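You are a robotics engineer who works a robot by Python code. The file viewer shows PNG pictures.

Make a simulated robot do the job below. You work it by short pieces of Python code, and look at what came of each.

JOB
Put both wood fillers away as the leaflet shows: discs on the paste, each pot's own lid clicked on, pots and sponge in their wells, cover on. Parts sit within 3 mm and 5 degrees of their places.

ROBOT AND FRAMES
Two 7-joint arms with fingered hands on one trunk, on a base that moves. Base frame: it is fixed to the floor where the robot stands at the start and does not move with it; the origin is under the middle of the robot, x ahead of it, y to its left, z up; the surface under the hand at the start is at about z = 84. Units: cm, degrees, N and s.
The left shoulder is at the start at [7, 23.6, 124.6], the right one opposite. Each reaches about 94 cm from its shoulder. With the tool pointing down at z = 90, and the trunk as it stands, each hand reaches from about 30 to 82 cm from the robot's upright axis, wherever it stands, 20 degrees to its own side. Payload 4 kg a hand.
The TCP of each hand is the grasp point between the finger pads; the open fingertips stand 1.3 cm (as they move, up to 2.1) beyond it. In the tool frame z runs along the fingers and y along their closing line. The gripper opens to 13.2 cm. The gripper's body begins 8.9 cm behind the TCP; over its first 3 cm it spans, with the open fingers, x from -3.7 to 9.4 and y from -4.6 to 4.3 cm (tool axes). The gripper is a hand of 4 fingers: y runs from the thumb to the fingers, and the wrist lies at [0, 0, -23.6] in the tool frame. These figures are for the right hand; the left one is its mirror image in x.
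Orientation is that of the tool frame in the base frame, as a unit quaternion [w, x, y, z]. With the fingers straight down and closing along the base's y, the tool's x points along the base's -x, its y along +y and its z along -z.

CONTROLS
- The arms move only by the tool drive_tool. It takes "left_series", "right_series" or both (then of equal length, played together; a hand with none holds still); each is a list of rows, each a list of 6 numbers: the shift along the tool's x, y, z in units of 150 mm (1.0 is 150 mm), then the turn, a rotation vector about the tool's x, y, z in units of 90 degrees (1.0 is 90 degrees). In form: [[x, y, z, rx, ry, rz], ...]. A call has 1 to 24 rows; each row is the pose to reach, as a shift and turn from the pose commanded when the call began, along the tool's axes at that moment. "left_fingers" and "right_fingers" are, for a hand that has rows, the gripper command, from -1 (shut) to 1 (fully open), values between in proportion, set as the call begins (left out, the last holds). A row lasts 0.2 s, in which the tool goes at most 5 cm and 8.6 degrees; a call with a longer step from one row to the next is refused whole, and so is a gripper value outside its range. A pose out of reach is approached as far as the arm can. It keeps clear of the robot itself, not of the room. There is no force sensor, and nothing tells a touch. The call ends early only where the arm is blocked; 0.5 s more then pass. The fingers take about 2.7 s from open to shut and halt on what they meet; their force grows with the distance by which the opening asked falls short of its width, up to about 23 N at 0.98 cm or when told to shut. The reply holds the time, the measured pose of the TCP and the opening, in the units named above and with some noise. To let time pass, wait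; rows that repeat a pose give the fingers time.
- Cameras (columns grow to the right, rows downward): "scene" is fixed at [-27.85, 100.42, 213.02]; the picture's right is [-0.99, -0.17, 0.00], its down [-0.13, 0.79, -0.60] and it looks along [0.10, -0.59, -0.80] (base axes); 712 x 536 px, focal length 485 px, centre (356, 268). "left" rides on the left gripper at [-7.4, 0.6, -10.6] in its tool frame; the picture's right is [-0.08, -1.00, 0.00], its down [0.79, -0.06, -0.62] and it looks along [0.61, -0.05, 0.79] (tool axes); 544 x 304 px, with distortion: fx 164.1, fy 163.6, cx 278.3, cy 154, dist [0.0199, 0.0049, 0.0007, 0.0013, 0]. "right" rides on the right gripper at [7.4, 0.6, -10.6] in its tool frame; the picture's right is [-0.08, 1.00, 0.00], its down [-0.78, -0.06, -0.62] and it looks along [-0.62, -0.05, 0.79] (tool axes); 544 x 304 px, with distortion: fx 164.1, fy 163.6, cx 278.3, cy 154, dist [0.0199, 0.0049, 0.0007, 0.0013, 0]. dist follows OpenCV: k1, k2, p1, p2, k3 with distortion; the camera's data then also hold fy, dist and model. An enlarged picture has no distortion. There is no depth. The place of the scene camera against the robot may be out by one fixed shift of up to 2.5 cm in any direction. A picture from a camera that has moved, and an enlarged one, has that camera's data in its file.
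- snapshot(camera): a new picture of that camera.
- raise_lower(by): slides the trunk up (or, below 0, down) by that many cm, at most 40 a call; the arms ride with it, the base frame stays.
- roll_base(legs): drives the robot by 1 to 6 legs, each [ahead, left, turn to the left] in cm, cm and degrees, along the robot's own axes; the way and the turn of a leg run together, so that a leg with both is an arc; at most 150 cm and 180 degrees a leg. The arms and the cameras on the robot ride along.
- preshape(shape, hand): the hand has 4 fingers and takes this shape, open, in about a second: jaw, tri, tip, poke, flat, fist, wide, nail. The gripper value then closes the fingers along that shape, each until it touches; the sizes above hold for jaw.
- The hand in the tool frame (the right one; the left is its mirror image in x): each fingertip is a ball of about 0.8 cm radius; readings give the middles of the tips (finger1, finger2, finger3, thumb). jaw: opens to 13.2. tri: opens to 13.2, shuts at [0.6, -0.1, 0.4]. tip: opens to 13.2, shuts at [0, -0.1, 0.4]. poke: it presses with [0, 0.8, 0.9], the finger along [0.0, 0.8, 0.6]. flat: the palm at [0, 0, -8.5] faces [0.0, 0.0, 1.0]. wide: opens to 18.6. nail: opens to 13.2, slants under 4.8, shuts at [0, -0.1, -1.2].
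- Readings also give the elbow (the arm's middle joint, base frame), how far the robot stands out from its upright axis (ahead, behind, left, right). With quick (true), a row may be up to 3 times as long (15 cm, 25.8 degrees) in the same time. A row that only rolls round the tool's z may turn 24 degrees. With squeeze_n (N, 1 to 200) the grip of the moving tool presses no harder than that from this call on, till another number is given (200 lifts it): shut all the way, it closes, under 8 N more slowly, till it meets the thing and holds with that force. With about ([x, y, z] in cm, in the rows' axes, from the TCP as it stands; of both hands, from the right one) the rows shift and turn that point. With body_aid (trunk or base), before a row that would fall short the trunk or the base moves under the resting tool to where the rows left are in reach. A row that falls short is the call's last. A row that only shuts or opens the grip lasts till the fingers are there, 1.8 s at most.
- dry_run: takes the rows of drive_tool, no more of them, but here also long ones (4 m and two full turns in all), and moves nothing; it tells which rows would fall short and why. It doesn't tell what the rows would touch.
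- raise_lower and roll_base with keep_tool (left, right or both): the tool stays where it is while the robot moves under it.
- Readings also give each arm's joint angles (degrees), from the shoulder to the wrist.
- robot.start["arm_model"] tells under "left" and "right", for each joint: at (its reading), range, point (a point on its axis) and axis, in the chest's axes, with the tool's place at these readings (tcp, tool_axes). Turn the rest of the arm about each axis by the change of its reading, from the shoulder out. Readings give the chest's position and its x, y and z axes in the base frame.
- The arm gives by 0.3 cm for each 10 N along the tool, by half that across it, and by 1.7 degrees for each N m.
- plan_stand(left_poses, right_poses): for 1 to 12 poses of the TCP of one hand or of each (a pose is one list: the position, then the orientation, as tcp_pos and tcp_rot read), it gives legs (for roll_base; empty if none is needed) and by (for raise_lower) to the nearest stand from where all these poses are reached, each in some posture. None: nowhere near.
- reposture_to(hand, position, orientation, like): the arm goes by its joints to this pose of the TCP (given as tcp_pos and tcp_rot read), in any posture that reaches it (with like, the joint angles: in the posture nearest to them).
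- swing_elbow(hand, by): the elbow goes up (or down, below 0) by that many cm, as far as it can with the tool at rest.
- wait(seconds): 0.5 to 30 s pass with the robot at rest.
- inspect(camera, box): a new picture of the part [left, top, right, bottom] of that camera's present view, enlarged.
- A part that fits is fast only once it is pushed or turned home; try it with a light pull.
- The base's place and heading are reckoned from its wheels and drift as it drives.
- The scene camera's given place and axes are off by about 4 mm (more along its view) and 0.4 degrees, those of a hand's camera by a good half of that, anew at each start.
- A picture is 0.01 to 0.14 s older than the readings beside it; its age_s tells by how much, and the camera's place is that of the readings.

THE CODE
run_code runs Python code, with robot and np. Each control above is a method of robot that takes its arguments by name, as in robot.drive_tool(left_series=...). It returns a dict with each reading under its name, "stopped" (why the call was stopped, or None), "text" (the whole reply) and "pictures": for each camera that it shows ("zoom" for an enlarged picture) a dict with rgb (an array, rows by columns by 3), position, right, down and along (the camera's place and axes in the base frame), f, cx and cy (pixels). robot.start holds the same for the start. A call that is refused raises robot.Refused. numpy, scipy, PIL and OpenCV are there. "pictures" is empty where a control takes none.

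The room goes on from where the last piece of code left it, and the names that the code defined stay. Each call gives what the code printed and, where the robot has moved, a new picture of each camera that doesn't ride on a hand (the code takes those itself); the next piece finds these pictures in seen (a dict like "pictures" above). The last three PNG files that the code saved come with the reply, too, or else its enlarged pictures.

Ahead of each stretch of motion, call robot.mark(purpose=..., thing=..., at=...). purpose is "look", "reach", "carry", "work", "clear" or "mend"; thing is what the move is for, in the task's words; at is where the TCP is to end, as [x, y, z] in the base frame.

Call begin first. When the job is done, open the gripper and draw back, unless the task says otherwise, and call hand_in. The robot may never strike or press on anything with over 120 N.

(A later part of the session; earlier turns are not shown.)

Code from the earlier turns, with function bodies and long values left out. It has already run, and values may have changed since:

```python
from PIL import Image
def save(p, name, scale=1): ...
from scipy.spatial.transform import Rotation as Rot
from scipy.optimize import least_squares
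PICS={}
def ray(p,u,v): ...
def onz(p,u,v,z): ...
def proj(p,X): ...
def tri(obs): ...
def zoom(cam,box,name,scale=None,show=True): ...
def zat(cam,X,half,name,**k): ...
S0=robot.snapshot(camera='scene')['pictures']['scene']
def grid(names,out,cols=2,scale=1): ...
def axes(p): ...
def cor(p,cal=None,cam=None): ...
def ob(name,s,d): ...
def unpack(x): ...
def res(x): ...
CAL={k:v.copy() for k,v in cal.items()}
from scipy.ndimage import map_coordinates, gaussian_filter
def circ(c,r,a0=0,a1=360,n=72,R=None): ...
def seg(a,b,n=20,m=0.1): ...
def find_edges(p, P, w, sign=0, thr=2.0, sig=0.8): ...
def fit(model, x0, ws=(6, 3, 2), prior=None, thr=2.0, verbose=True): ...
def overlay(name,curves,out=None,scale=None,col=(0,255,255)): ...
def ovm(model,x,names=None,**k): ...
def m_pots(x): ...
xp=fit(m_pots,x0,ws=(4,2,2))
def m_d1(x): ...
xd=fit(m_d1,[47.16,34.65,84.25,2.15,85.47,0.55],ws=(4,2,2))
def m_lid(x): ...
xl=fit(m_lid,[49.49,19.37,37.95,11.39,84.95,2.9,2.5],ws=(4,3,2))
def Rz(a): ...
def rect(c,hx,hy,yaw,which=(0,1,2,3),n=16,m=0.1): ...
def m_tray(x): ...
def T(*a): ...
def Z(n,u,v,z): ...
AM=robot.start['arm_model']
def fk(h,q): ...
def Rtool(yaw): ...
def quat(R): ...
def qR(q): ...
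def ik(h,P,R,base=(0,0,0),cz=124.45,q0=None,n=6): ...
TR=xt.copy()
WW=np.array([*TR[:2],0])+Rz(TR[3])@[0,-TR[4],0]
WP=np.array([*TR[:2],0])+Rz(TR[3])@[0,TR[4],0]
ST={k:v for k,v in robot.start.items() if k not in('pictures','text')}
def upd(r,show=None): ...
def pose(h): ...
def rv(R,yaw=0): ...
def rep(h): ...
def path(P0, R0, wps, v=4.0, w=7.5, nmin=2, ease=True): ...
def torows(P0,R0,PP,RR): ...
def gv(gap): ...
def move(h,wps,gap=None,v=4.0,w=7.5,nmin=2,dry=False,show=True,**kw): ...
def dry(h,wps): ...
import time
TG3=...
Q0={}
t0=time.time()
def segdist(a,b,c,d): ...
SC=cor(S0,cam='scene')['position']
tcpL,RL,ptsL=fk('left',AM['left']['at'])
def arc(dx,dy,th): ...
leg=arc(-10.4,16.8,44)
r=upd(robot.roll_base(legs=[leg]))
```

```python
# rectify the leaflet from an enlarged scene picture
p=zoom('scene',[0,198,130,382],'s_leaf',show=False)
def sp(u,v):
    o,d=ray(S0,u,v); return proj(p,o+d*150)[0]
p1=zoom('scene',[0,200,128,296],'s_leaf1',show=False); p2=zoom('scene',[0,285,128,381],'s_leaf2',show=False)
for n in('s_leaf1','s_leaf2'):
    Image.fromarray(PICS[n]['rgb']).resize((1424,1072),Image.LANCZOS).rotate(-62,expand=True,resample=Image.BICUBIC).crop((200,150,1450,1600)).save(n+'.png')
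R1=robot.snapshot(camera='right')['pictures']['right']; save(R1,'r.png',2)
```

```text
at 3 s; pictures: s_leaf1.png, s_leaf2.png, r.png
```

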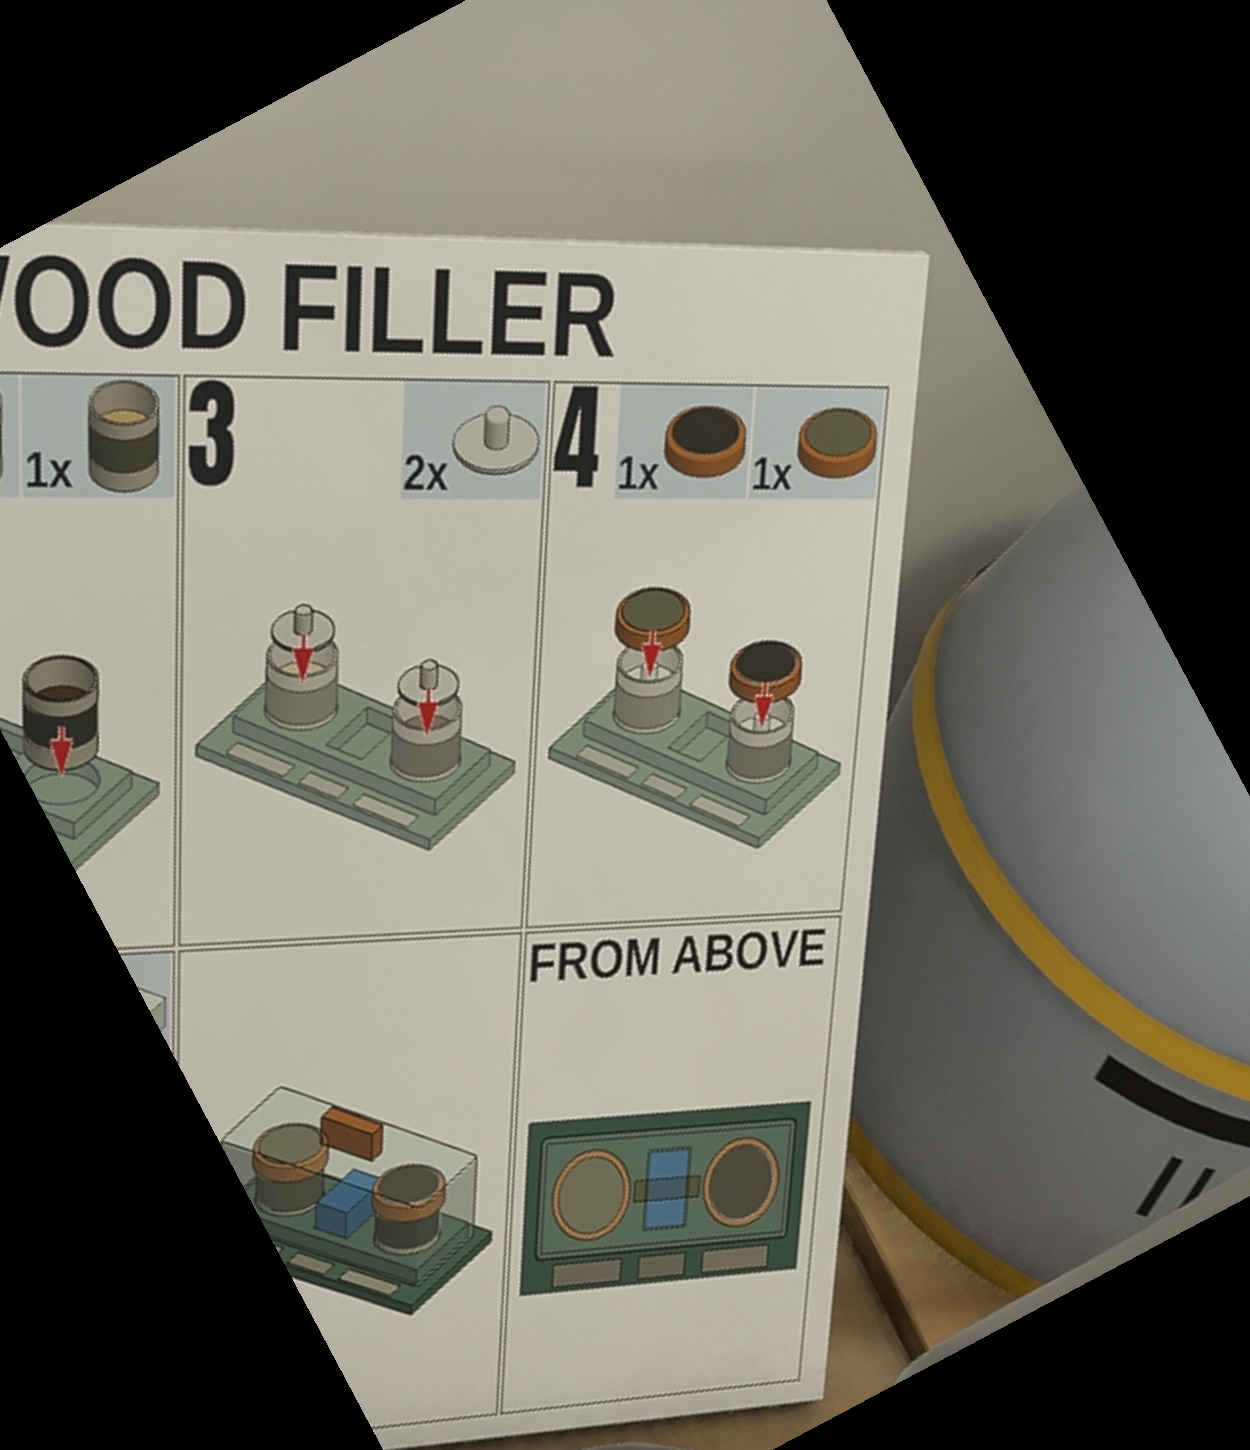

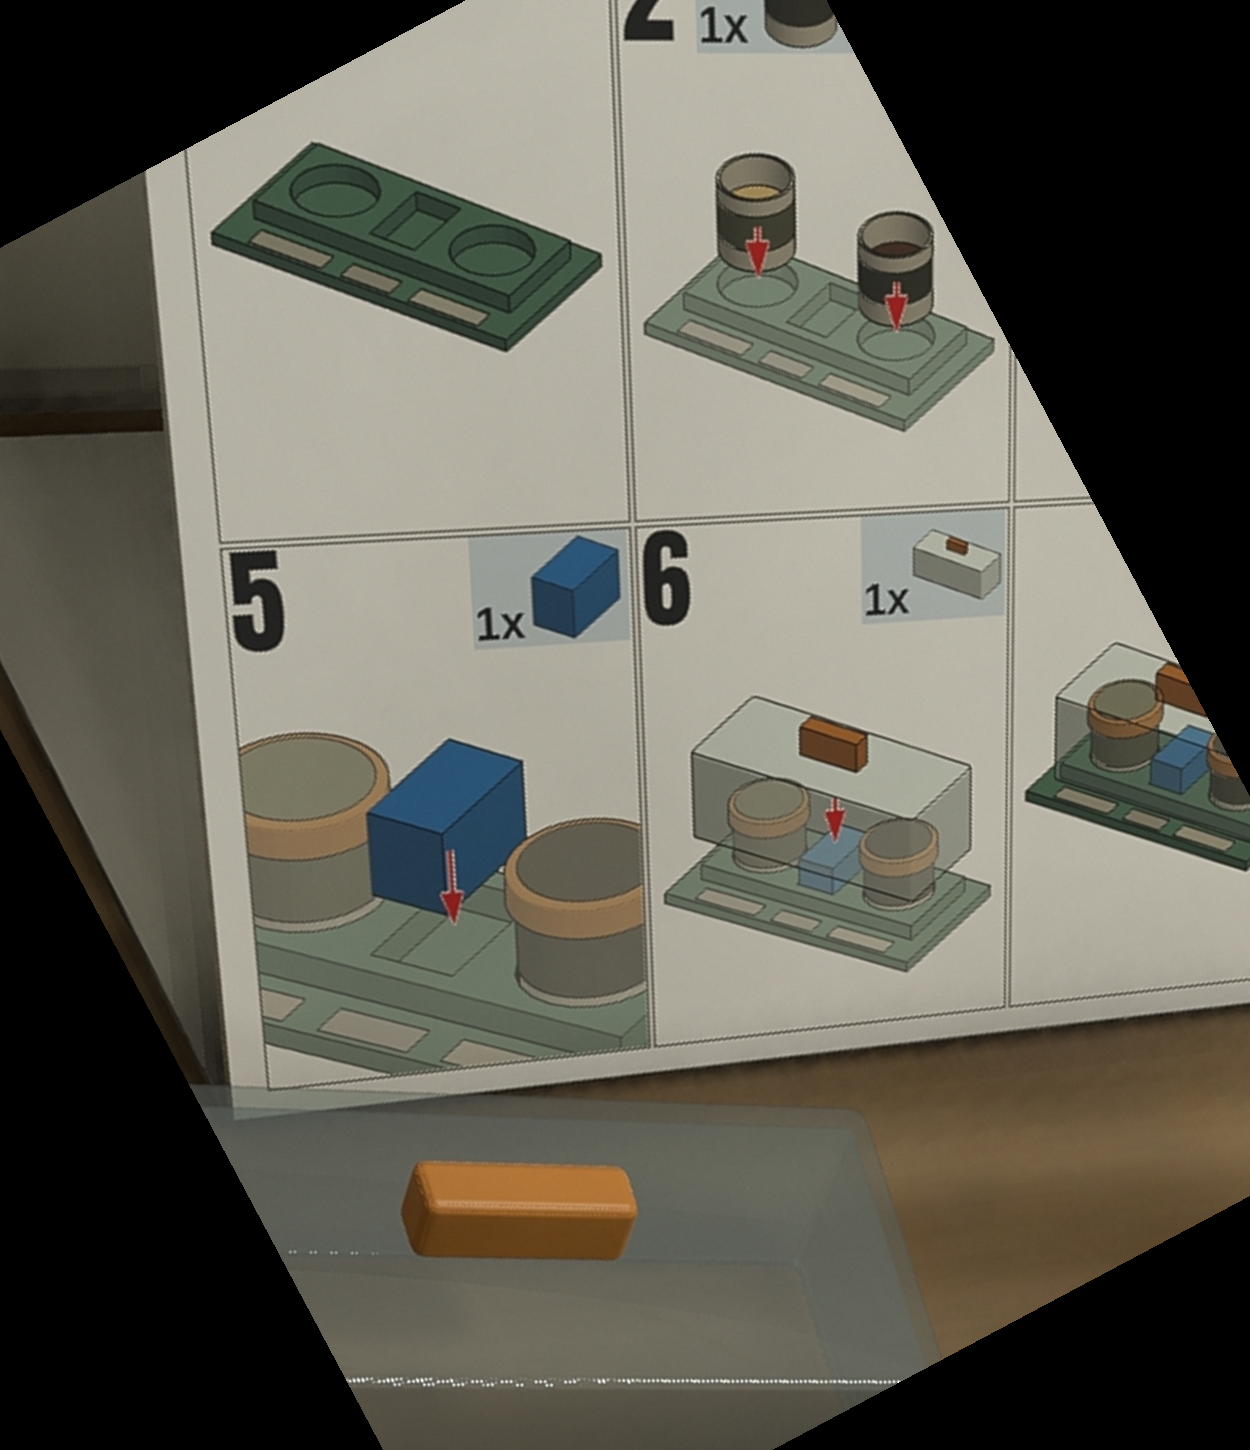

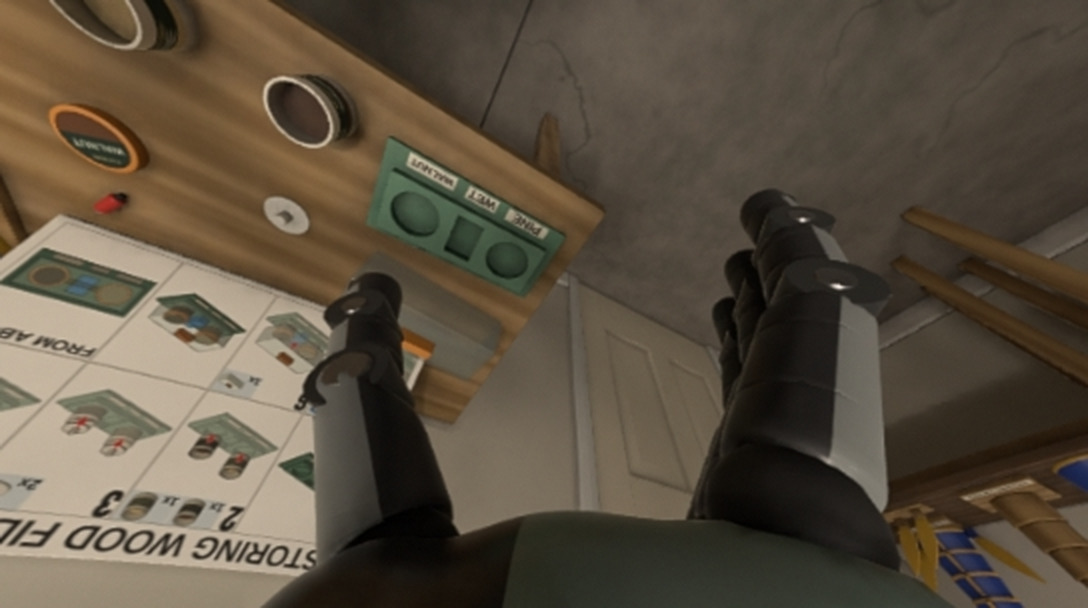

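```python
for n in PICS:
    PICS[n].setdefault('epoch',0)
    PICS[n].setdefault('view',PICS[n]['cam']+'0')
EPOCH=1
_zoom0=zoom
def zoom(cam,box,name,scale=None,show=True):
    p=_zoom0(cam,box,name,scale,show); p['epoch']=0 if cam=='scene' else EPOCH
    p['view']=cam+('0' if cam=='scene' else '_%.1f'%ST['t']); p['tcp']=pose(cam) if cam!='scene' else None
    return p
PAR={'cal_scene':CAL['scene'].copy(),'cal_left':CAL['left'].copy(),'cal_right':CAL['right'].copy(),'drift0':np.zeros(3),'drift1':np.zeros(3)}
PIV=np.array([36,45,0.])
def cor(p,par=None,cam=None):
    par=par or PAR; cam=cam or p['cam']
    c=par['cal_'+cam]+par.get('v_'+str(p.get('view')),0)
    A=p.get('_A'); 
    if A is None: A=axes(p); p['_A']=A
    q=dict(p); pos=np.array(p['position'])+A@c[:3]; A2=A@Rot.from_rotvec(np.radians(c[3:])).as_matrix()
    d=par['drift%d'%p.get('epoch',0 if cam=='scene' else EPOCH)]; D=Rz(d[2])
    q['position']=D@(pos-PIV)+PIV+[d[0],d[1],0]; q['right'],q['down'],q['along']=(D@A2).T
    return q
def zat(cam,X,half,name,**k):
    full=robot.snapshot(camera=cam)['pictures'][cam]
    u,v=proj(cor(dict(full),cam=cam),X)[0]; H,W=full['rgb'].shape[:2]
    hw=half; hh=half*H/W
    u=np.clip(u,hw,W-hw); v=np.clip(v,hh,H-hh)
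    return zoom(cam,[u-hw,v-hh,u+hw,v+hh],name,**k)
PAR.update(tray=TR[:4].copy(),traydim=TR[4:10].copy(),pw=xp[0:2].copy(),pp=xp[2:4].copy(),potdim=np.array([88.98,2.6,2.37]),d1=xd[:2].copy(),ddim=np.array([84.22,2.26,85.58,0.6]),lw=xl[:2].copy(),lp=xl[2:4].copy(),ldim=np.array([85.13,2.49]))
zat('right',[35.8,52.3,86],75,'r1_tray',show=False); zat('right',[32.4,35.3,88],45,'r1_pw',show=False); zat('right',[47.2,34.6,84.5],40,'r1_d1',show=False); zat('right',[49.5,19.4,85],45,'r1_lw',show=False)
def c_tray(par,n,parts='all'):
    a,b,z,yaw=par['tray']; d,rw,wx,wy,bx,by=par['traydim']; R=Rz(yaw); c=np.array([a,b,z]); M=[]
    if parts=='all': parts=['ww','wp','r0','r1','r2','r3','b0','b1','b2','b3']
    for k in parts:
        if isinstance(k,tuple): k,*rg=k
        else: rg=None
        if k in('ww','wp'): M.append((n,circ(c+R@[0,d if k=='wp' else -d,0],rw,*(rg or (0,360)),48),0))
        elif k[0]=='r': M.append((n,rect(c,wx,wy,yaw,(int(k[1]),))[0],0))
        else:
            P=rect(c,bx,by,yaw,(int(k[1]),),n=30,m=0.05)[0]
            if rg: P=seg(P[0]+(P[-1]-P[0])*rg[0],P[0]+(P[-1]-P[0])*rg[1],30,0)
            M.append((n,P,0))
    return M
def c_pot(par,n,k): return [(n,circ([*par[k],par['potdim'][0]],par['potdim'][i]),0) for i in(1,2)]
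def c_disc(par,n,k): return [(n,circ([*par[k],par['ddim'][0]],par['ddim'][1]),0)]
def c_lid(par,n,k): return [(n,circ([*par[k],par['ldim'][0]],par['ldim'][1]),0)]
def show(M,names=None,**k):
    for n in names or dict.fromkeys(m[0] for m in M): overlay(n,[m[1] for m in M if m[0]==n],**k)
show(c_tray(PAR,'r1_tray')+c_pot(PAR,'r1_pw','pw')+c_lid(PAR,'r1_lw','lw'))
```

```text
at 3 s; pictures: r1_tray_o.png, r1_pw_o.png, r1_lw_o.png
```

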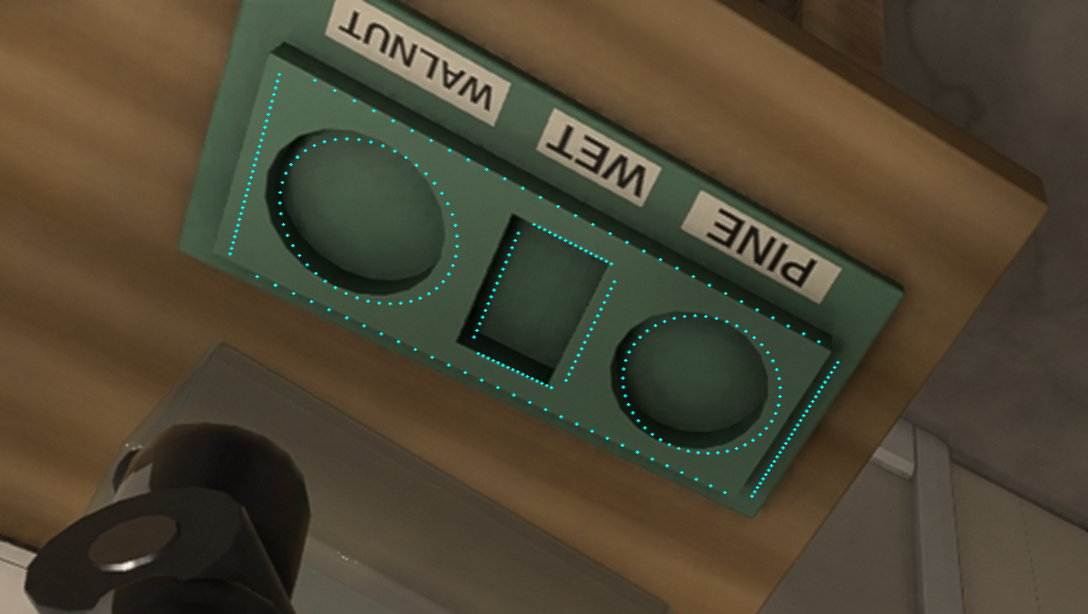

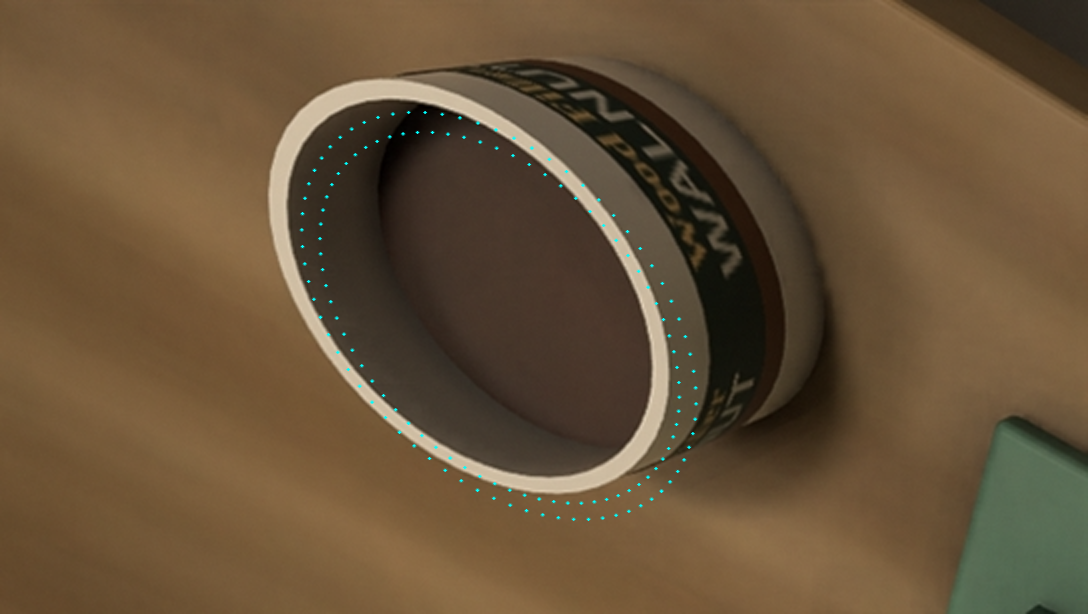

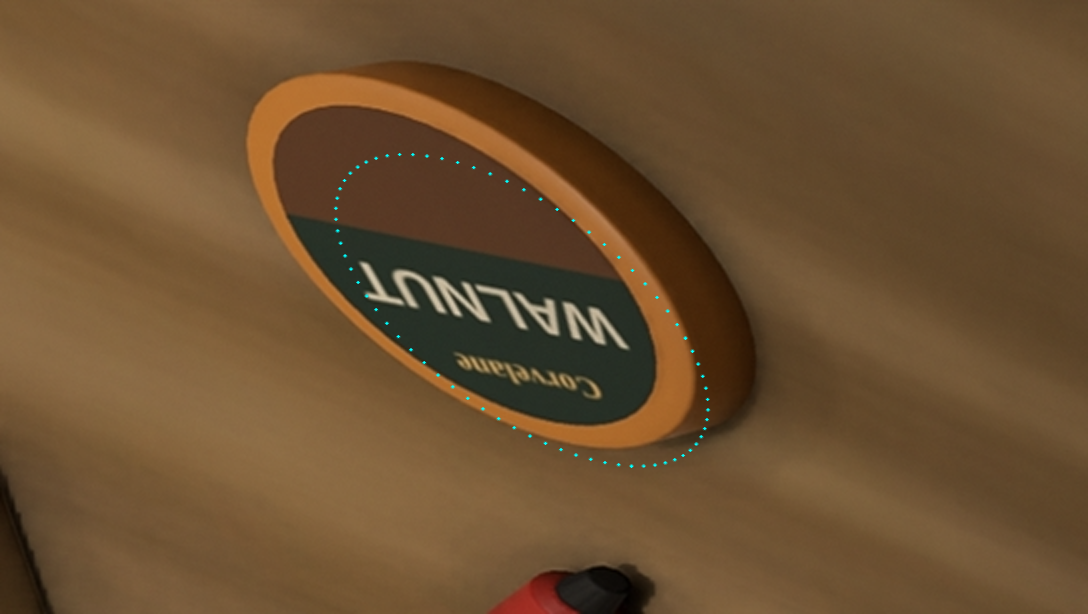

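```python
PRI={'cal_scene':(np.zeros(6),[1.5,1.5,1.5,.4,.4,.4]),'cal_left':(np.zeros(6),[.2,.2,.2,.25,.25,.25]),'cal_right':(np.zeros(6),[.2,.2,.2,.25,.25,.25])}
def ba(model,free,ws=(4,2),par=None,thr=2.0,pts=None,extra=None,verbose=True,sd=0.6,views=True,commit=True):
    par={k:np.array(v,float) for k,v in (par or PAR).items()}
    free=list(free); pri=dict(PRI)
    if views:
        for n in {m[0] for m in model(par)}|{o[0] for o in (pts(par) if pts else [])}:
            if PICS[n]['cam']!='scene' and (views is True or PICS[n]['view'] in views):
                k='v_'+PICS[n]['view']; par.setdefault(k,np.zeros(6)); pri[k]=(np.zeros(6),[.03,.03,.03,.06,.06,.06])
                if k not in free: free.append(k)
    sz=np.cumsum([0]+[len(par[k]) for k in free])
    def un(x): return dict(par,**{k:x[sz[i]:sz[i+1]] for i,k in enumerate(free)})
    x=np.concatenate([par[k] for k in free])
    for w in ws:
        pr=un(x); M=model(pr); names={m[0] for m in M}|{o[0] for o in (pts(pr) if pts else [])}
        CP={n:dict(cor(PICS[n],pr),name=n) for n in names}
        E=[find_edges(CP[m[0]],m[1],w,m[2],thr) for m in M] if w else []
        def r(x):
            pr=un(x); CP={n:cor(PICS[n],pr) for n in names}; o=[]
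            if w:
                for m,(e,nn,ok) in zip(model(pr),E):
                    d=(((proj(CP[m[0]],m[1])-e)*nn).sum(1))[ok]/sd
                    o.append(d/(1+d*d/2)**.35*0.4)
            r.n=sum(len(a) for a in o)
            if pts: o+=[(proj(CP[n],P)[0]-[u,v])/1.0 for n,P,u,v in pts(pr)]
            o+=[(pr[k]-pri[k][0])/pri[k][1] for k in free if k in pri]
            if extra: o.append(np.atleast_1d(extra(pr)))
            return np.concatenate(o)
        so=least_squares(r,x,x_scale='jac',max_nfev=25); x=so.x
    pr=un(x)
    cov=np.linalg.pinv(so.jac.T@so.jac); s=np.sqrt(np.diag(cov))
    if verbose:
        for i,k in enumerate(free):
            if not k.startswith('v_') or verbose>1: print(k,np.round(pr[k],3).tolist(),'+-',np.round(s[sz[i]:sz[i+1]],2).tolist())
        if w:
            CP={n:cor(PICS[n],pr) for n in names}; st={}
            for m,(e,nn,ok) in zip(model(pr),E):
                st.setdefault(m[0],[[],0]); st[m[0]][0]+=list((((proj(CP[m[0]],m[1])-e)*nn).sum(1))[ok]); st[m[0]][1]+=len(ok)
            print(' | '.join('%s %.2f %d/%d'%(n,np.median(np.abs(a)) if len(a) else -1,len(a),b) for n,(a,b) in st.items()))
    if commit: PAR.update(pr)
    return pr
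def trayp(par,x,y): return np.array(par['tray'][:3])+Rz(par['tray'][3])@[x,y,0]
def pts1(par):
    d,rw,wx,wy,bx,by=par['traydim']
    return [('r1_tray',trayp(par,-wx,-wy),512/2,213/2),('r1_tray',trayp(par,wx,-wy),457/2,343/2),('r1_tray',trayp(par,-bx,-by),272/2,52/2),('r1_tray',trayp(par,-bx,by),831/2,350/2),
      ('r1_pw',[*par['pw'],par['potdim'][0]],468/2,286/2),('r1_lw',[*par['lw'],par['ldim'][0]],470/2,268/2)]
ba(lambda p:[],['drift1'],ws=(0,),pts=pts1,views=False)
def M0(par):
    M=c_tray(par,'s_tray')+c_tray(par,'l_tray',[('ww',130,270),('wp',130,270),'r1','r2','b0'])+c_tray(par,'r1_tray',['ww','wp','r0','r1','r2','r3','b2'])
    for n in('s_pw','l_pw','r1_pw'): M+=c_pot(par,n,'pw')
    M+=c_pot(par,'s_pp','pp')
    for n in('s_d1','l_d1','r_d1','r1_d1'): M+=c_disc(par,n,'d1')
    for n in('s_lw','l_lw','r_lw','r1_lw'): M+=c_lid(par,n,'lw')
    for n in('s_lp','l_lp','r_lp'): M+=c_lid(par,n,'lp')
    return M
FREE0=['cal_scene','cal_left','cal_right','drift1','tray','traydim','pw','pp','potdim','d1','ddim','lw','lp','ldim']
PRI['ddim']=(PAR['ddim'].copy(),[1,1,.01,.01])
t0=time.time(); ba(M0,FREE0,ws=(5,3,2)); print(time.time()-t0)
show(M0(PAR),['r1_tray','r1_d1','l_lw'])
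```

```text
drift1 [0.084, 0.533, 0.807] +- [0.02, 0.02, 0.06]
cal_scene [-0.017, 0.617, 2.166, -0.293, 0.273, 0.051] +- [0.46, 0.26, 0.7, 0.05, 0.11, 0.12]
cal_left [-0.123, -0.017, 0.003, 0.038, -0.1, -0.06] +- [0.18, 0.16, 0.15, 0.09, 0.11, 0.13]
cal_right [-0.109, 0.032, -0.034, -0.175, 0.198, 0.128] +- [0.18, 0.15, 0.15, 0.08, 0.1, 0.13]
drift1 [0.094, 0.282, 0.701] +- [0.28, 0.28, 0.09]
tray [35.915, 52.233, 86.012, 7.382] +- [0.18, 0.2, 0.25, 0.16]
traydim [5.794, 2.706, 2.641, 1.642, 3.584, 9.376] +- [0.03, 0.02, 0.02, 0.01, 0.02, 0.05]
pw [32.504, 35.306] +- [0.17, 0.16]
pp [34.183, 22.813] +- [0.17, 0.15]
potdim [89.026, 2.597, 2.37] +- [0.24, 0.01, 0.01]
d1 [47.254, 34.618] +- [0.15, 0.15]
ddim [84.32, 2.284, 85.58, 0.6] +- [0.26, 0.01, 0.01, 0.01]
lw [49.556, 19.367] +- [0.15, 0.15]
lp [38.012, 11.441] +- [0.16, 0.17]
ldim [85.258, 2.492] +- [0.25, 0.01]
s_tray 0.24 280/280 | l_tray 0.24 158/158 | r1_tray 0.25 190/190 | s_pw 0.01 144/144 | l_pw 0.00 144/144 | r1_pw 0.01 144/144 | s_pp 0.02 144/144 | s_d1 0.24 72/72 | l_d1 0.01 72/72 | r_d1 0.01 72/72 | r1_d1 0.13 72/72 | s_lw 0.13 72/72 | l_lw 0.01 72/72 | r_lw 0.25 72/72 | r1_lw 0.01 72/72 | s_lp 0.01 72/72 | l_lp 0.01 72/72 | r_lp 0.25 36/72
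17.220667362213135
at 3 s; pictures: r1_tray_o.png, r1_d1_o.png, l_lw_o.png
```

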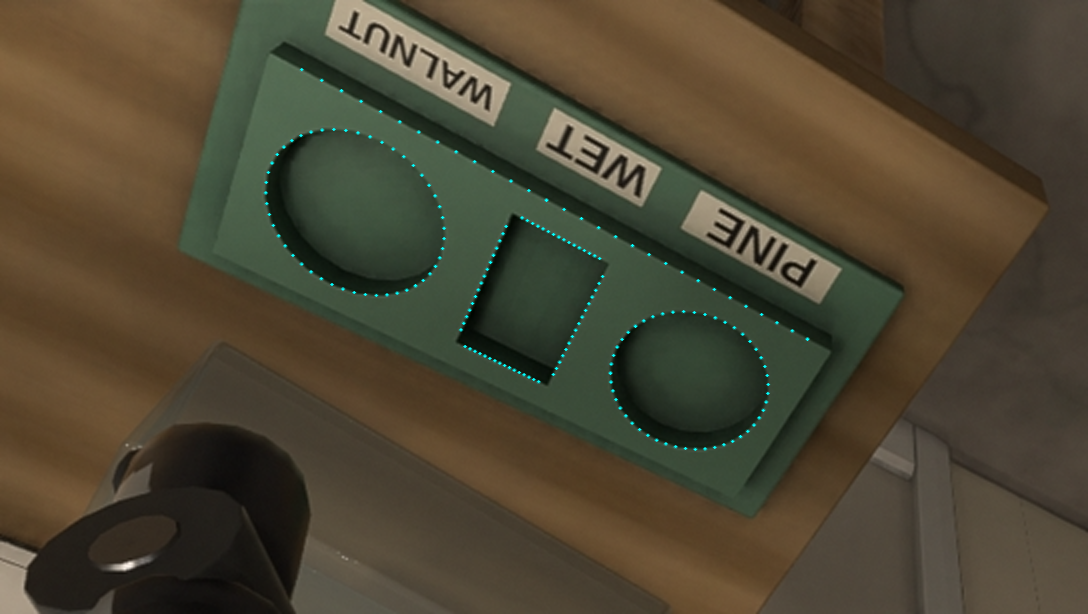

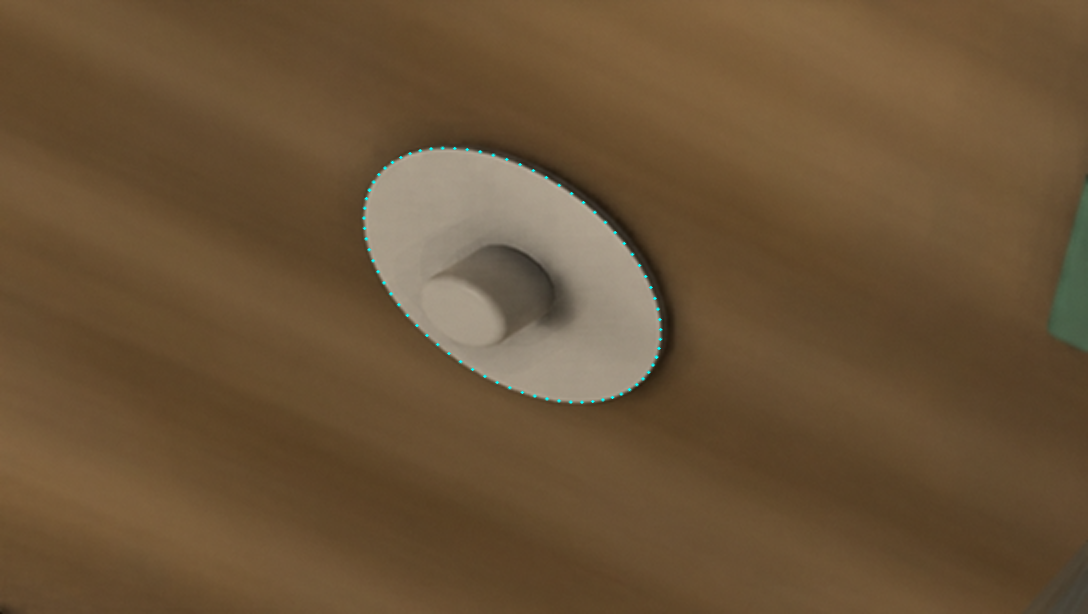

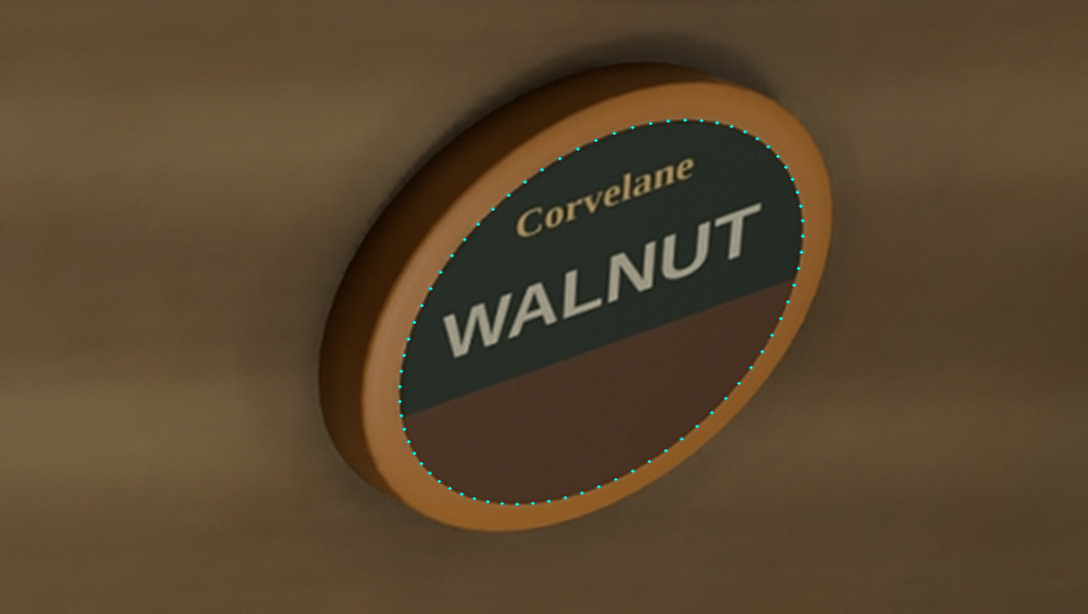

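```python
def find_edges(p,P,w,sign=0,thr=2.0,sig=0.8):
    key='_g%.1f'%sig
    base=PICS.get(p.get('name'),p)
    if key not in base: base[key]=gaussian_filter(p['rgb'].astype(float),(sig,sig,0))
    G=base[key]
    uv=proj(p,P); t=np.gradient(uv,axis=0); t/=np.linalg.norm(t,axis=1)[:,None]+1e-9; n=np.stack([t[:,1],-t[:,0]],1)
    s=np.arange(-w,w+.01,0.25); H,W=G.shape[:2]
    pts=uv[:,None,:]+s[None,:,None]*n[:,None,:]
    prof=np.mean([np.stack([map_coordinates(G[...,c],[pts[...,1]-.5+d*t[:,None,1],pts[...,0]-.5+d*t[:,None,0]],order=1,mode='nearest') for c in range(3)],-1) for d in(-1.5,0,1.5)],0)
    g=np.gradient(prof,0.25,axis=1)
    m=np.linalg.norm(g,axis=2)/1.732 if sign==0 else sign*g.mean(2)
    m=gaussian_filter(m,(0,2))
    i=m.argmax(1); k=np.arange(len(i)); best=m[k,i]; j=np.clip(i,1,len(s)-2)
    den=m[k,j-1]-2*m[k,j]+m[k,j+1]; off=np.clip(0.5*(m[k,j-1]-m[k,j+1])/np.where(abs(den)<1e-9,-1e-9,den),-1,1)*0.25
    ok=(best>thr)&(i>0)&(i<len(s)-1)&(uv[:,0]>3)&(uv[:,0]<W-3)&(uv[:,1]>3)&(uv[:,1]<H-3)
    return uv+(s[i]+off)[:,None]*n,n,ok
def toworld(P,R,par=None,ep=None):
    d=(par or PAR)['drift%d'%(EPOCH if ep is None else ep)]; D=Rz(d[2]); return D@(np.array(P,float)-PIV)+PIV+[d[0],d[1],0], D@R
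def raw(h): return np.array(ST[h+'_tcp_pos'],float), qR(ST[h+'_tcp_rot'])
def pose(h): return toworld(*raw(h))
def zoom(cam,box,name,scale=None,show=True):
    p=_zoom0(cam,box,name,scale,show); p['epoch']=0 if cam=='scene' else EPOCH
    p['view']=cam+('0' if cam=='scene' else '_%.1f'%ST['t']); p['tcp']=raw(cam) if cam!='scene' else None
    p['tips']=np.array(ST[cam+'_fingertips']) if cam!='scene' else None
    return p
def well(k,par=None):
    par=par or PAR; return trayp(par,0,{'w':-1,'p':1,'s':0}[k]*par['traydim'][0])
RY=Rtool(125); R97=Rtool(97.4)
pw=PAR['pw'];pp=PAR['pp'];ww=well('w')[:2];wp=well('p')[:2];d1=PAR['d1']
seq=[((*pw,95),RY),((*pw,88.5),RY),((*ww,93),RY),((*ww,89),RY),((*ww,94),RY),((*pp,94),RY),((*pp,88.5),RY),((*pp,93),RY),((33,40,96),RY),((*wp,95),RY),((*wp,89),RY),((*wp,95),RY),((*d1,93),RY),((*d1,86),RY),((*wp,94),RY)]
dry('right',seq)
dry('right',[((*pw,95),RY),((50,0,100),Rtool(90)),((67.3,-21.5,95),Rtool(90)),((67.3,-21.5,86),Rtool(90)),((60,-15,98),Rtool(90)),((*ww,94),RY)])
dry('right',[((*pw,95),RY),((*PAR['lp'],94),RY),((*PAR['lp'],86),RY),((*wp,94),RY),((47.3,-32.7,95),R97),((47.3,-32.7,88),R97),((47.3,-32.7,95),R97),((36,52,95),R97),((49,54,93),R97)])
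```

```text
every row is in reach
right fingertips at the last pose, as now bent (base frame): [[30.5, 51.5, 93.7], [29.2, 53.4, 93.7], [27.9, 55.3, 93.7], [41.5, 61.7, 93.8]]
right hand would fall short: row 2, 3, 4, 5, 6 (row 2: joint 3, 5 at its end (1 is at the shoulder); short by 15.2 cm and 13.0 degrees; another posture of the arm reaches the last pose; with body_aid the robot looks for a place from which the rows are in reach)
right fingertips at the last pose, as now bent (base frame): [[31.8, 39.9, 93.6], [30.5, 41.9, 93.6], [29.2, 43.8, 93.6], [42.8, 50.2, 93.8]]
right hand would fall short: row 2, 5, 6, 7, 8 (row 2: joint 3, 5 at its end (1 is at the shoulder); short by 0.5 cm and 0.0 degrees; another posture of the arm reaches the last pose; with body_aid the robot looks for a place from which the rows are in reach)
right fingertips at the last pose, as now bent (base frame): [[42.0, 50.2, 92.7], [41.7, 52.5, 92.7], [41.4, 54.8, 92.7], [56.5, 54.2, 92.8]]
at 3 s; pictures: scene
```

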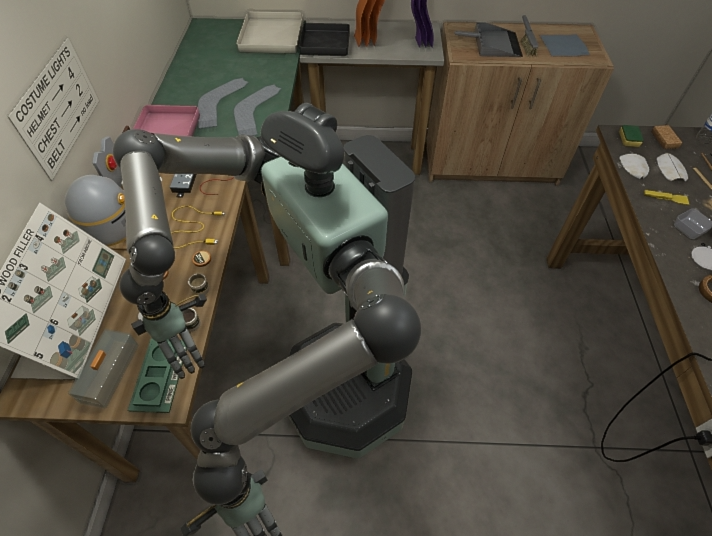

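```python
def dryq(h,wps,dz=0):
    P0,R0=pose(h); t=robot.dry_run(**{h+'_series':torows(P0,R0,[np.array(w[0],float)-[0,0,dz] for w in wps],[w[1] for w in wps])})['text']; print('  ',t.split('\n')[0][:200])
s2=[((*pw,95),RY),((50,10,97),Rtool(90)),((67.3,-21.5,95),Rtool(90)),((67.3,-21.5,86),Rtool(90)),((60,-15,96),Rtool(90)),((*ww,94),RY)]
s3=[((*pw,95),RY),((*PAR['lp'],94),RY),((*PAR['lp'],86),RY),((*wp,94),RY),((45,10,95),R97),((47.3,-32.7,95),R97),((47.3,-32.7,88),R97),((47.3,-32.7,95),R97),((45,10,95),R97),((36,52,95),R97),((49,54,93),R97)]
for dz in(6,10,14,18,21):
    print(dz); dryq('right',seq,dz); dryq('right',s2,dz); dryq('right',s3,dz)
```

```text
6
   every row is in reach
   right hand would fall short: row 3, 4, 5, 6 (row 3: joint 3, 5 at its end (1 is at the shoulder); short by 32.3 cm and 0.0 degrees; another posture of the arm reaches the last pose; with body_aid the 
   every row is in reach
10
   every row is in reach
   every row is in reach
   every row is in reach
14
   every row is in reach
   every row is in reach
   every row is in reach
18
   every row is in reach
   every row is in reach
   every row is in reach
21
   every row is in reach
   right hand would fall short: row 4 (row 4: the arm is stretched; short by 1.2 cm and 0.0 degrees; another posture of the arm reaches the last pose; with body_aid the robot looks for a place from which
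   every row is in reach
at 3 s; pictures: scene
```

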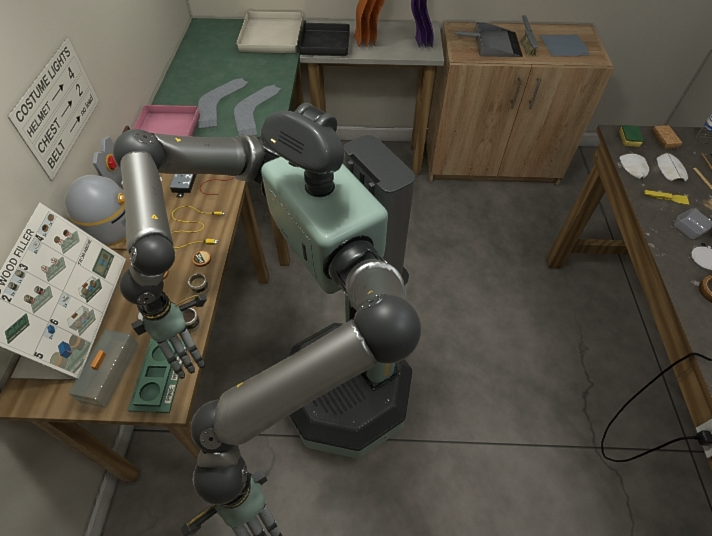

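```python
robot.mark(purpose='reach',thing='walnut pot',at=[float(pw[0]),float(pw[1]),88.6])
r=upd(robot.raise_lower(by=13,keep_tool='both'),'right')
move('right',[((30.5,38.5,99),Rtool(112)),((*pw,94),RY)],gap=8.2)
R2=robot.snapshot(camera='right')['pictures']['right']; save(R2,'r.png',2)
```

```text
t 5.6 right [ 20.77  54.56 111.47] yaw 43.15 tilt [-0.15  0.06] gap 13.2 q [110.1, 1.0, -104.7, 91.6, -75.1, 19.7, 90.6] el [33.13, 28.5, 148.64] chest [-10.18, 17.92, 137.37]
   tips [[2.25, 7.4, 0.51], [-0.01, 7.46, 0.47], [-2.36, 7.36, 0.5], [-0.03, -7.46, 0.33]] jaw
t 9.1 right [32.47 35.12 94.2 ] yaw 124.91 tilt [-0.1 -0.2] gap 8.04 q [98.7, 30.9, -125.9, 114.9, -58.3, -5.9, -1.8] el [44.12, 13.86, 140.68] chest [-10.27, 17.9, 137.88]
   tips [[2.35, 4.86, 0.5], [0.04, 4.92, 0.43], [-2.27, 4.85, 0.45], [0.02, -5.05, 0.28]] jaw
at 9 s; pictures: scene, r.png
```

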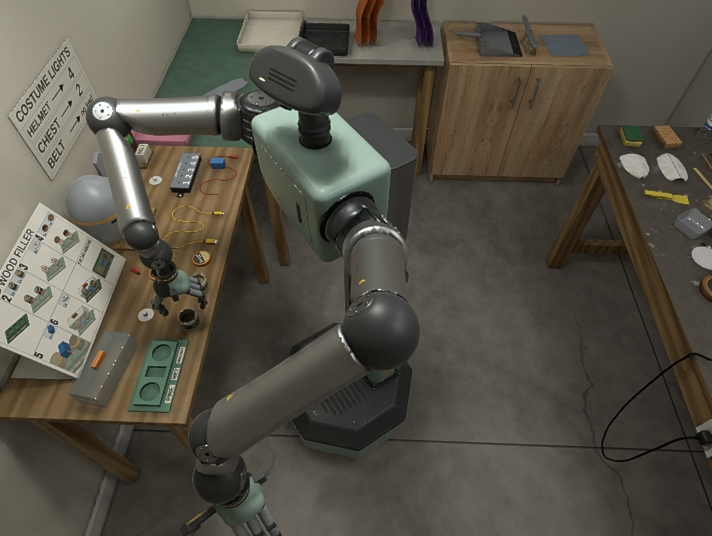

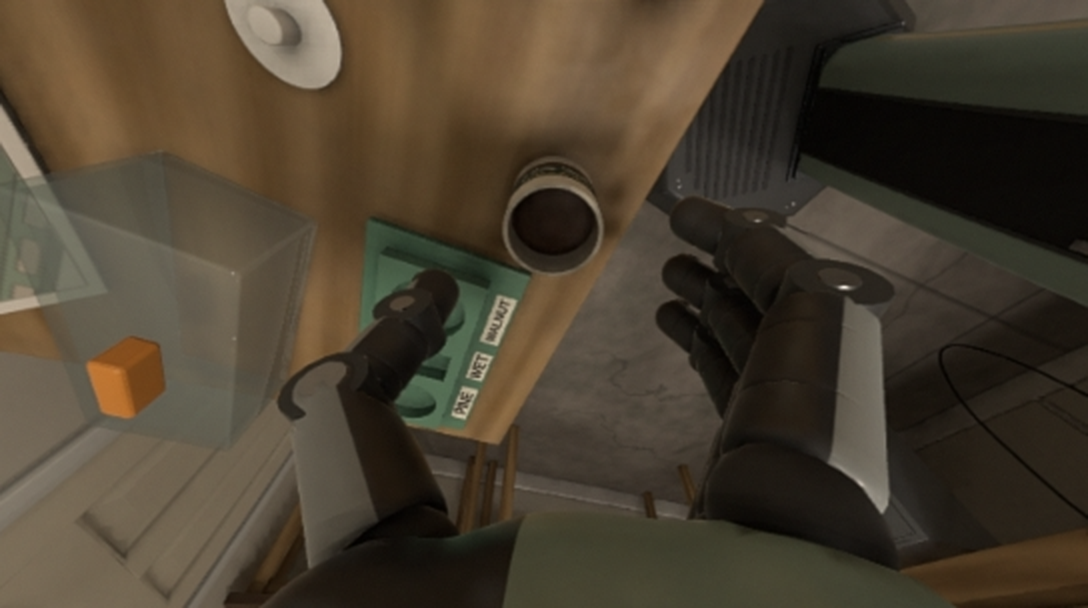

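```python
zat('right',[*PAR['pw'],88],60,'r2_pw',show=False); zat('right',[*PAR['d1'],84.5],50,'r2_d1',show=False); zat('right',[35.9,52.2,86],90,'r2_tray',show=False)
zoom('right',[180,70,420,200],'r2_tips',show=False)
zoom('scene',[135,255,225,335],'s2_hand'); zoom('scene',[115,135,205,205],'s2_d2')
def M2(par): return c_pot(par,'r2_pw','pw')+c_disc(par,'r2_d1','d1')
show(M2(PAR),['r2_pw'])
```

```text
at 9 s; pictures: s2_hand.png, s2_d2.png, r2_pw_o.png
```

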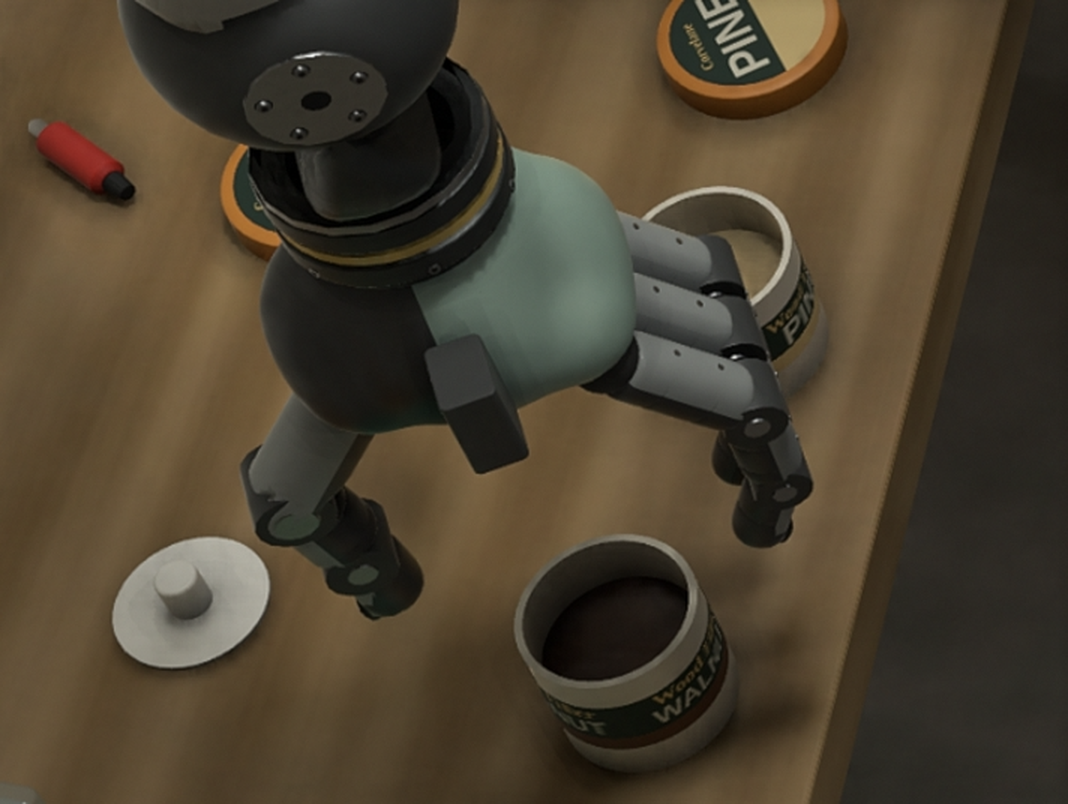

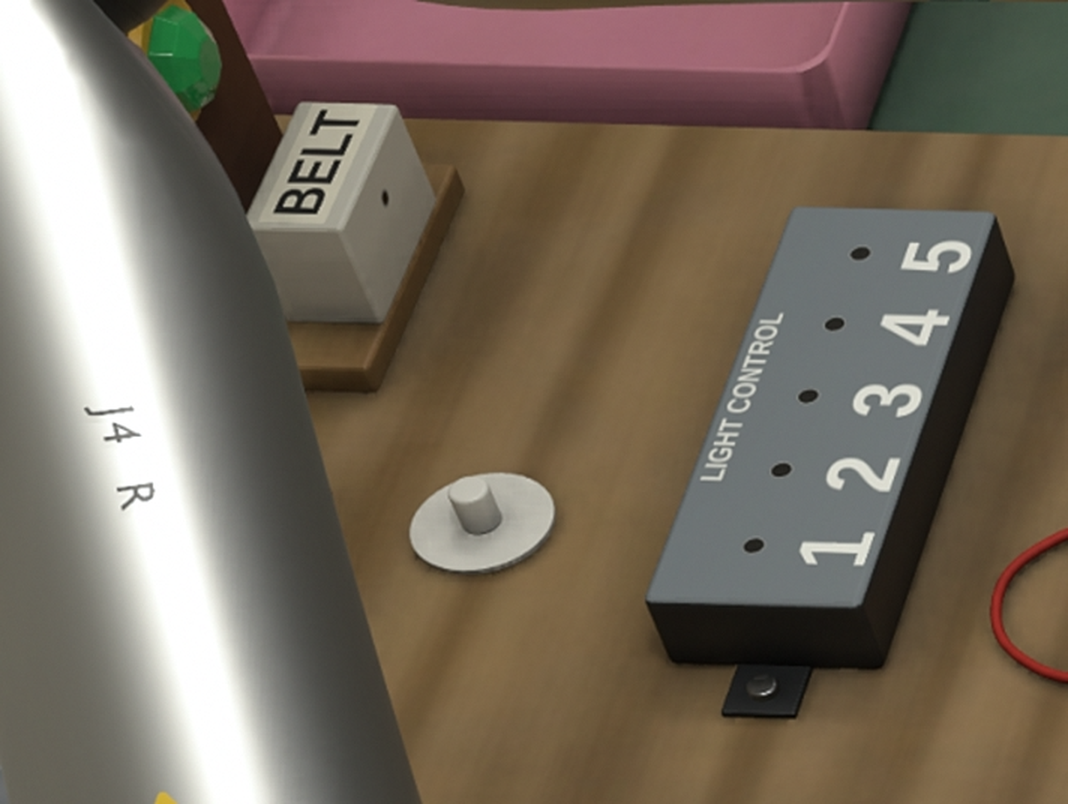

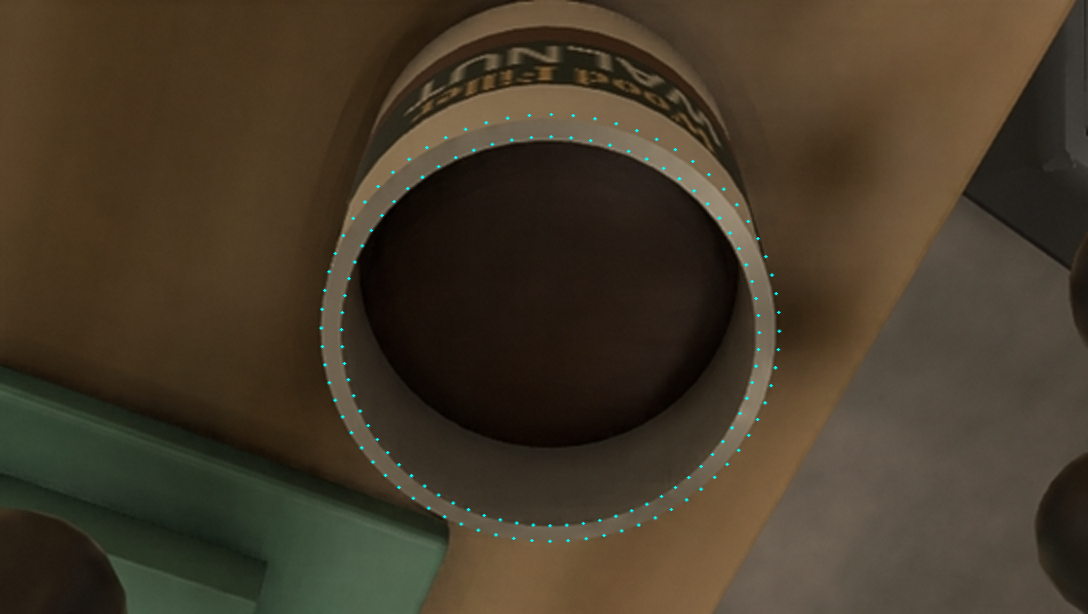

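```python
def sil(p,c,r,a0=0,a1=360,n=36):
    o=p['position']; d=np.array(c)-o; L=np.linalg.norm(d); d/=L
    e1=p['right']-d*(p['right']@d); e1/=np.linalg.norm(e1); e2=np.cross(d,e1)
    return circ(o+d*(L-r*r/L),r*np.sqrt(1-r*r/L/L),a0,a1,n,np.stack([e1,e2,d],1))
def tipsW(n,par=None):
    P,R=toworld(*PICS[n]['tcp'],par,PICS[n]['epoch']); return PICS[n]['tips']@R.T+P
def M2(par): return c_pot(par,'r2_pw','pw')+c_disc(par,'r2_d1','d1')
PAR['d2']=Z('s2_d2',482,522,84.3)[:2]
MB=lambda par:M0(par)+M2(par)+c_disc(par,'s2_d2','d2')
ba(MB,FREE0+['d2'],ws=(3,2))
p=cor(PICS['r2_tips']); overlay('r2_tips',[sil(p,c,0.8) for c in tipsW('r2_tips')],scale=2.5)
p=cor(PICS['s2_hand']); overlay('s2_hand',[sil(p,c,0.8) for c in tipsW('r2_tips')])
show(c_tray(PAR,'r2_tray'))
```

```text
cal_scene [0.227, 0.675, 1.673, -0.333, 0.272, 0.051] +- [0.33, 0.24, 0.34, 0.05, 0.09, 0.11]
cal_left [-0.302, -0.034, 0.01, 0.015, -0.118, -0.066] +- [0.13, 0.14, 0.14, 0.09, 0.1, 0.12]
cal_right [-0.051, -0.036, -0.106, -0.195, 0.221, 0.151] +- [0.06, 0.1, 0.12, 0.07, 0.09, 0.11]
drift1 [0.041, 0.454, 0.641] +- [0.15, 0.15, 0.09]
tray [35.826, 52.451, 85.892, 7.369] +- [0.14, 0.14, 0.16, 0.14]
traydim [5.812, 2.715, 2.649, 1.646, 3.597, 9.406] +- [0.01, 0.01, 0.01, 0.01, 0.01, 0.02]
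pw [32.402, 35.463] +- [0.12, 0.12]
pp [34.083, 22.932] +- [0.1, 0.1]
potdim [88.907, 2.605, 2.378] +- [0.15, 0.01, 0.01]
d1 [47.198, 34.781] +- [0.11, 0.1]
ddim [84.194, 2.293, 85.58, 0.6] +- [0.16, 0.01, 0.01, 0.01]
lw [49.507, 19.477] +- [0.08, 0.08]
lp [37.923, 11.526] +- [0.08, 0.08]
ldim [85.122, 2.5] +- [0.16, 0.01]
d2 [68.296, -21.319] +- [0.09, 0.09]
s_tray 0.13 280/280 | l_tray 0.11 158/158 | r1_tray 0.14 190/190 | s_pw 0.10 144/144 | l_pw 0.07 144/144 | r1_pw 0.08 144/144 | s_pp 0.10 144/144 | s_d1 0.13 72/72 | l_d1 0.13 72/72 | r_d1 0.09 72/72 | r1_d1 0.08 72/72 | s_lw 0.12 72/72 | l_lw 0.11 72/72 | r_lw 0.20 72/72 | r1_lw 0.12 72/72 | s_lp 0.11 72/72 | l_lp 0.09 72/72 | r_lp 0.25 36/72 | r2_pw 0.07 142/144 | r2_d1 0.17 30/72 | s2_d2 0.10 72/72
at 9 s; pictures: r2_tips_o.png, s2_hand_o.png, r2_tray_o.png
```

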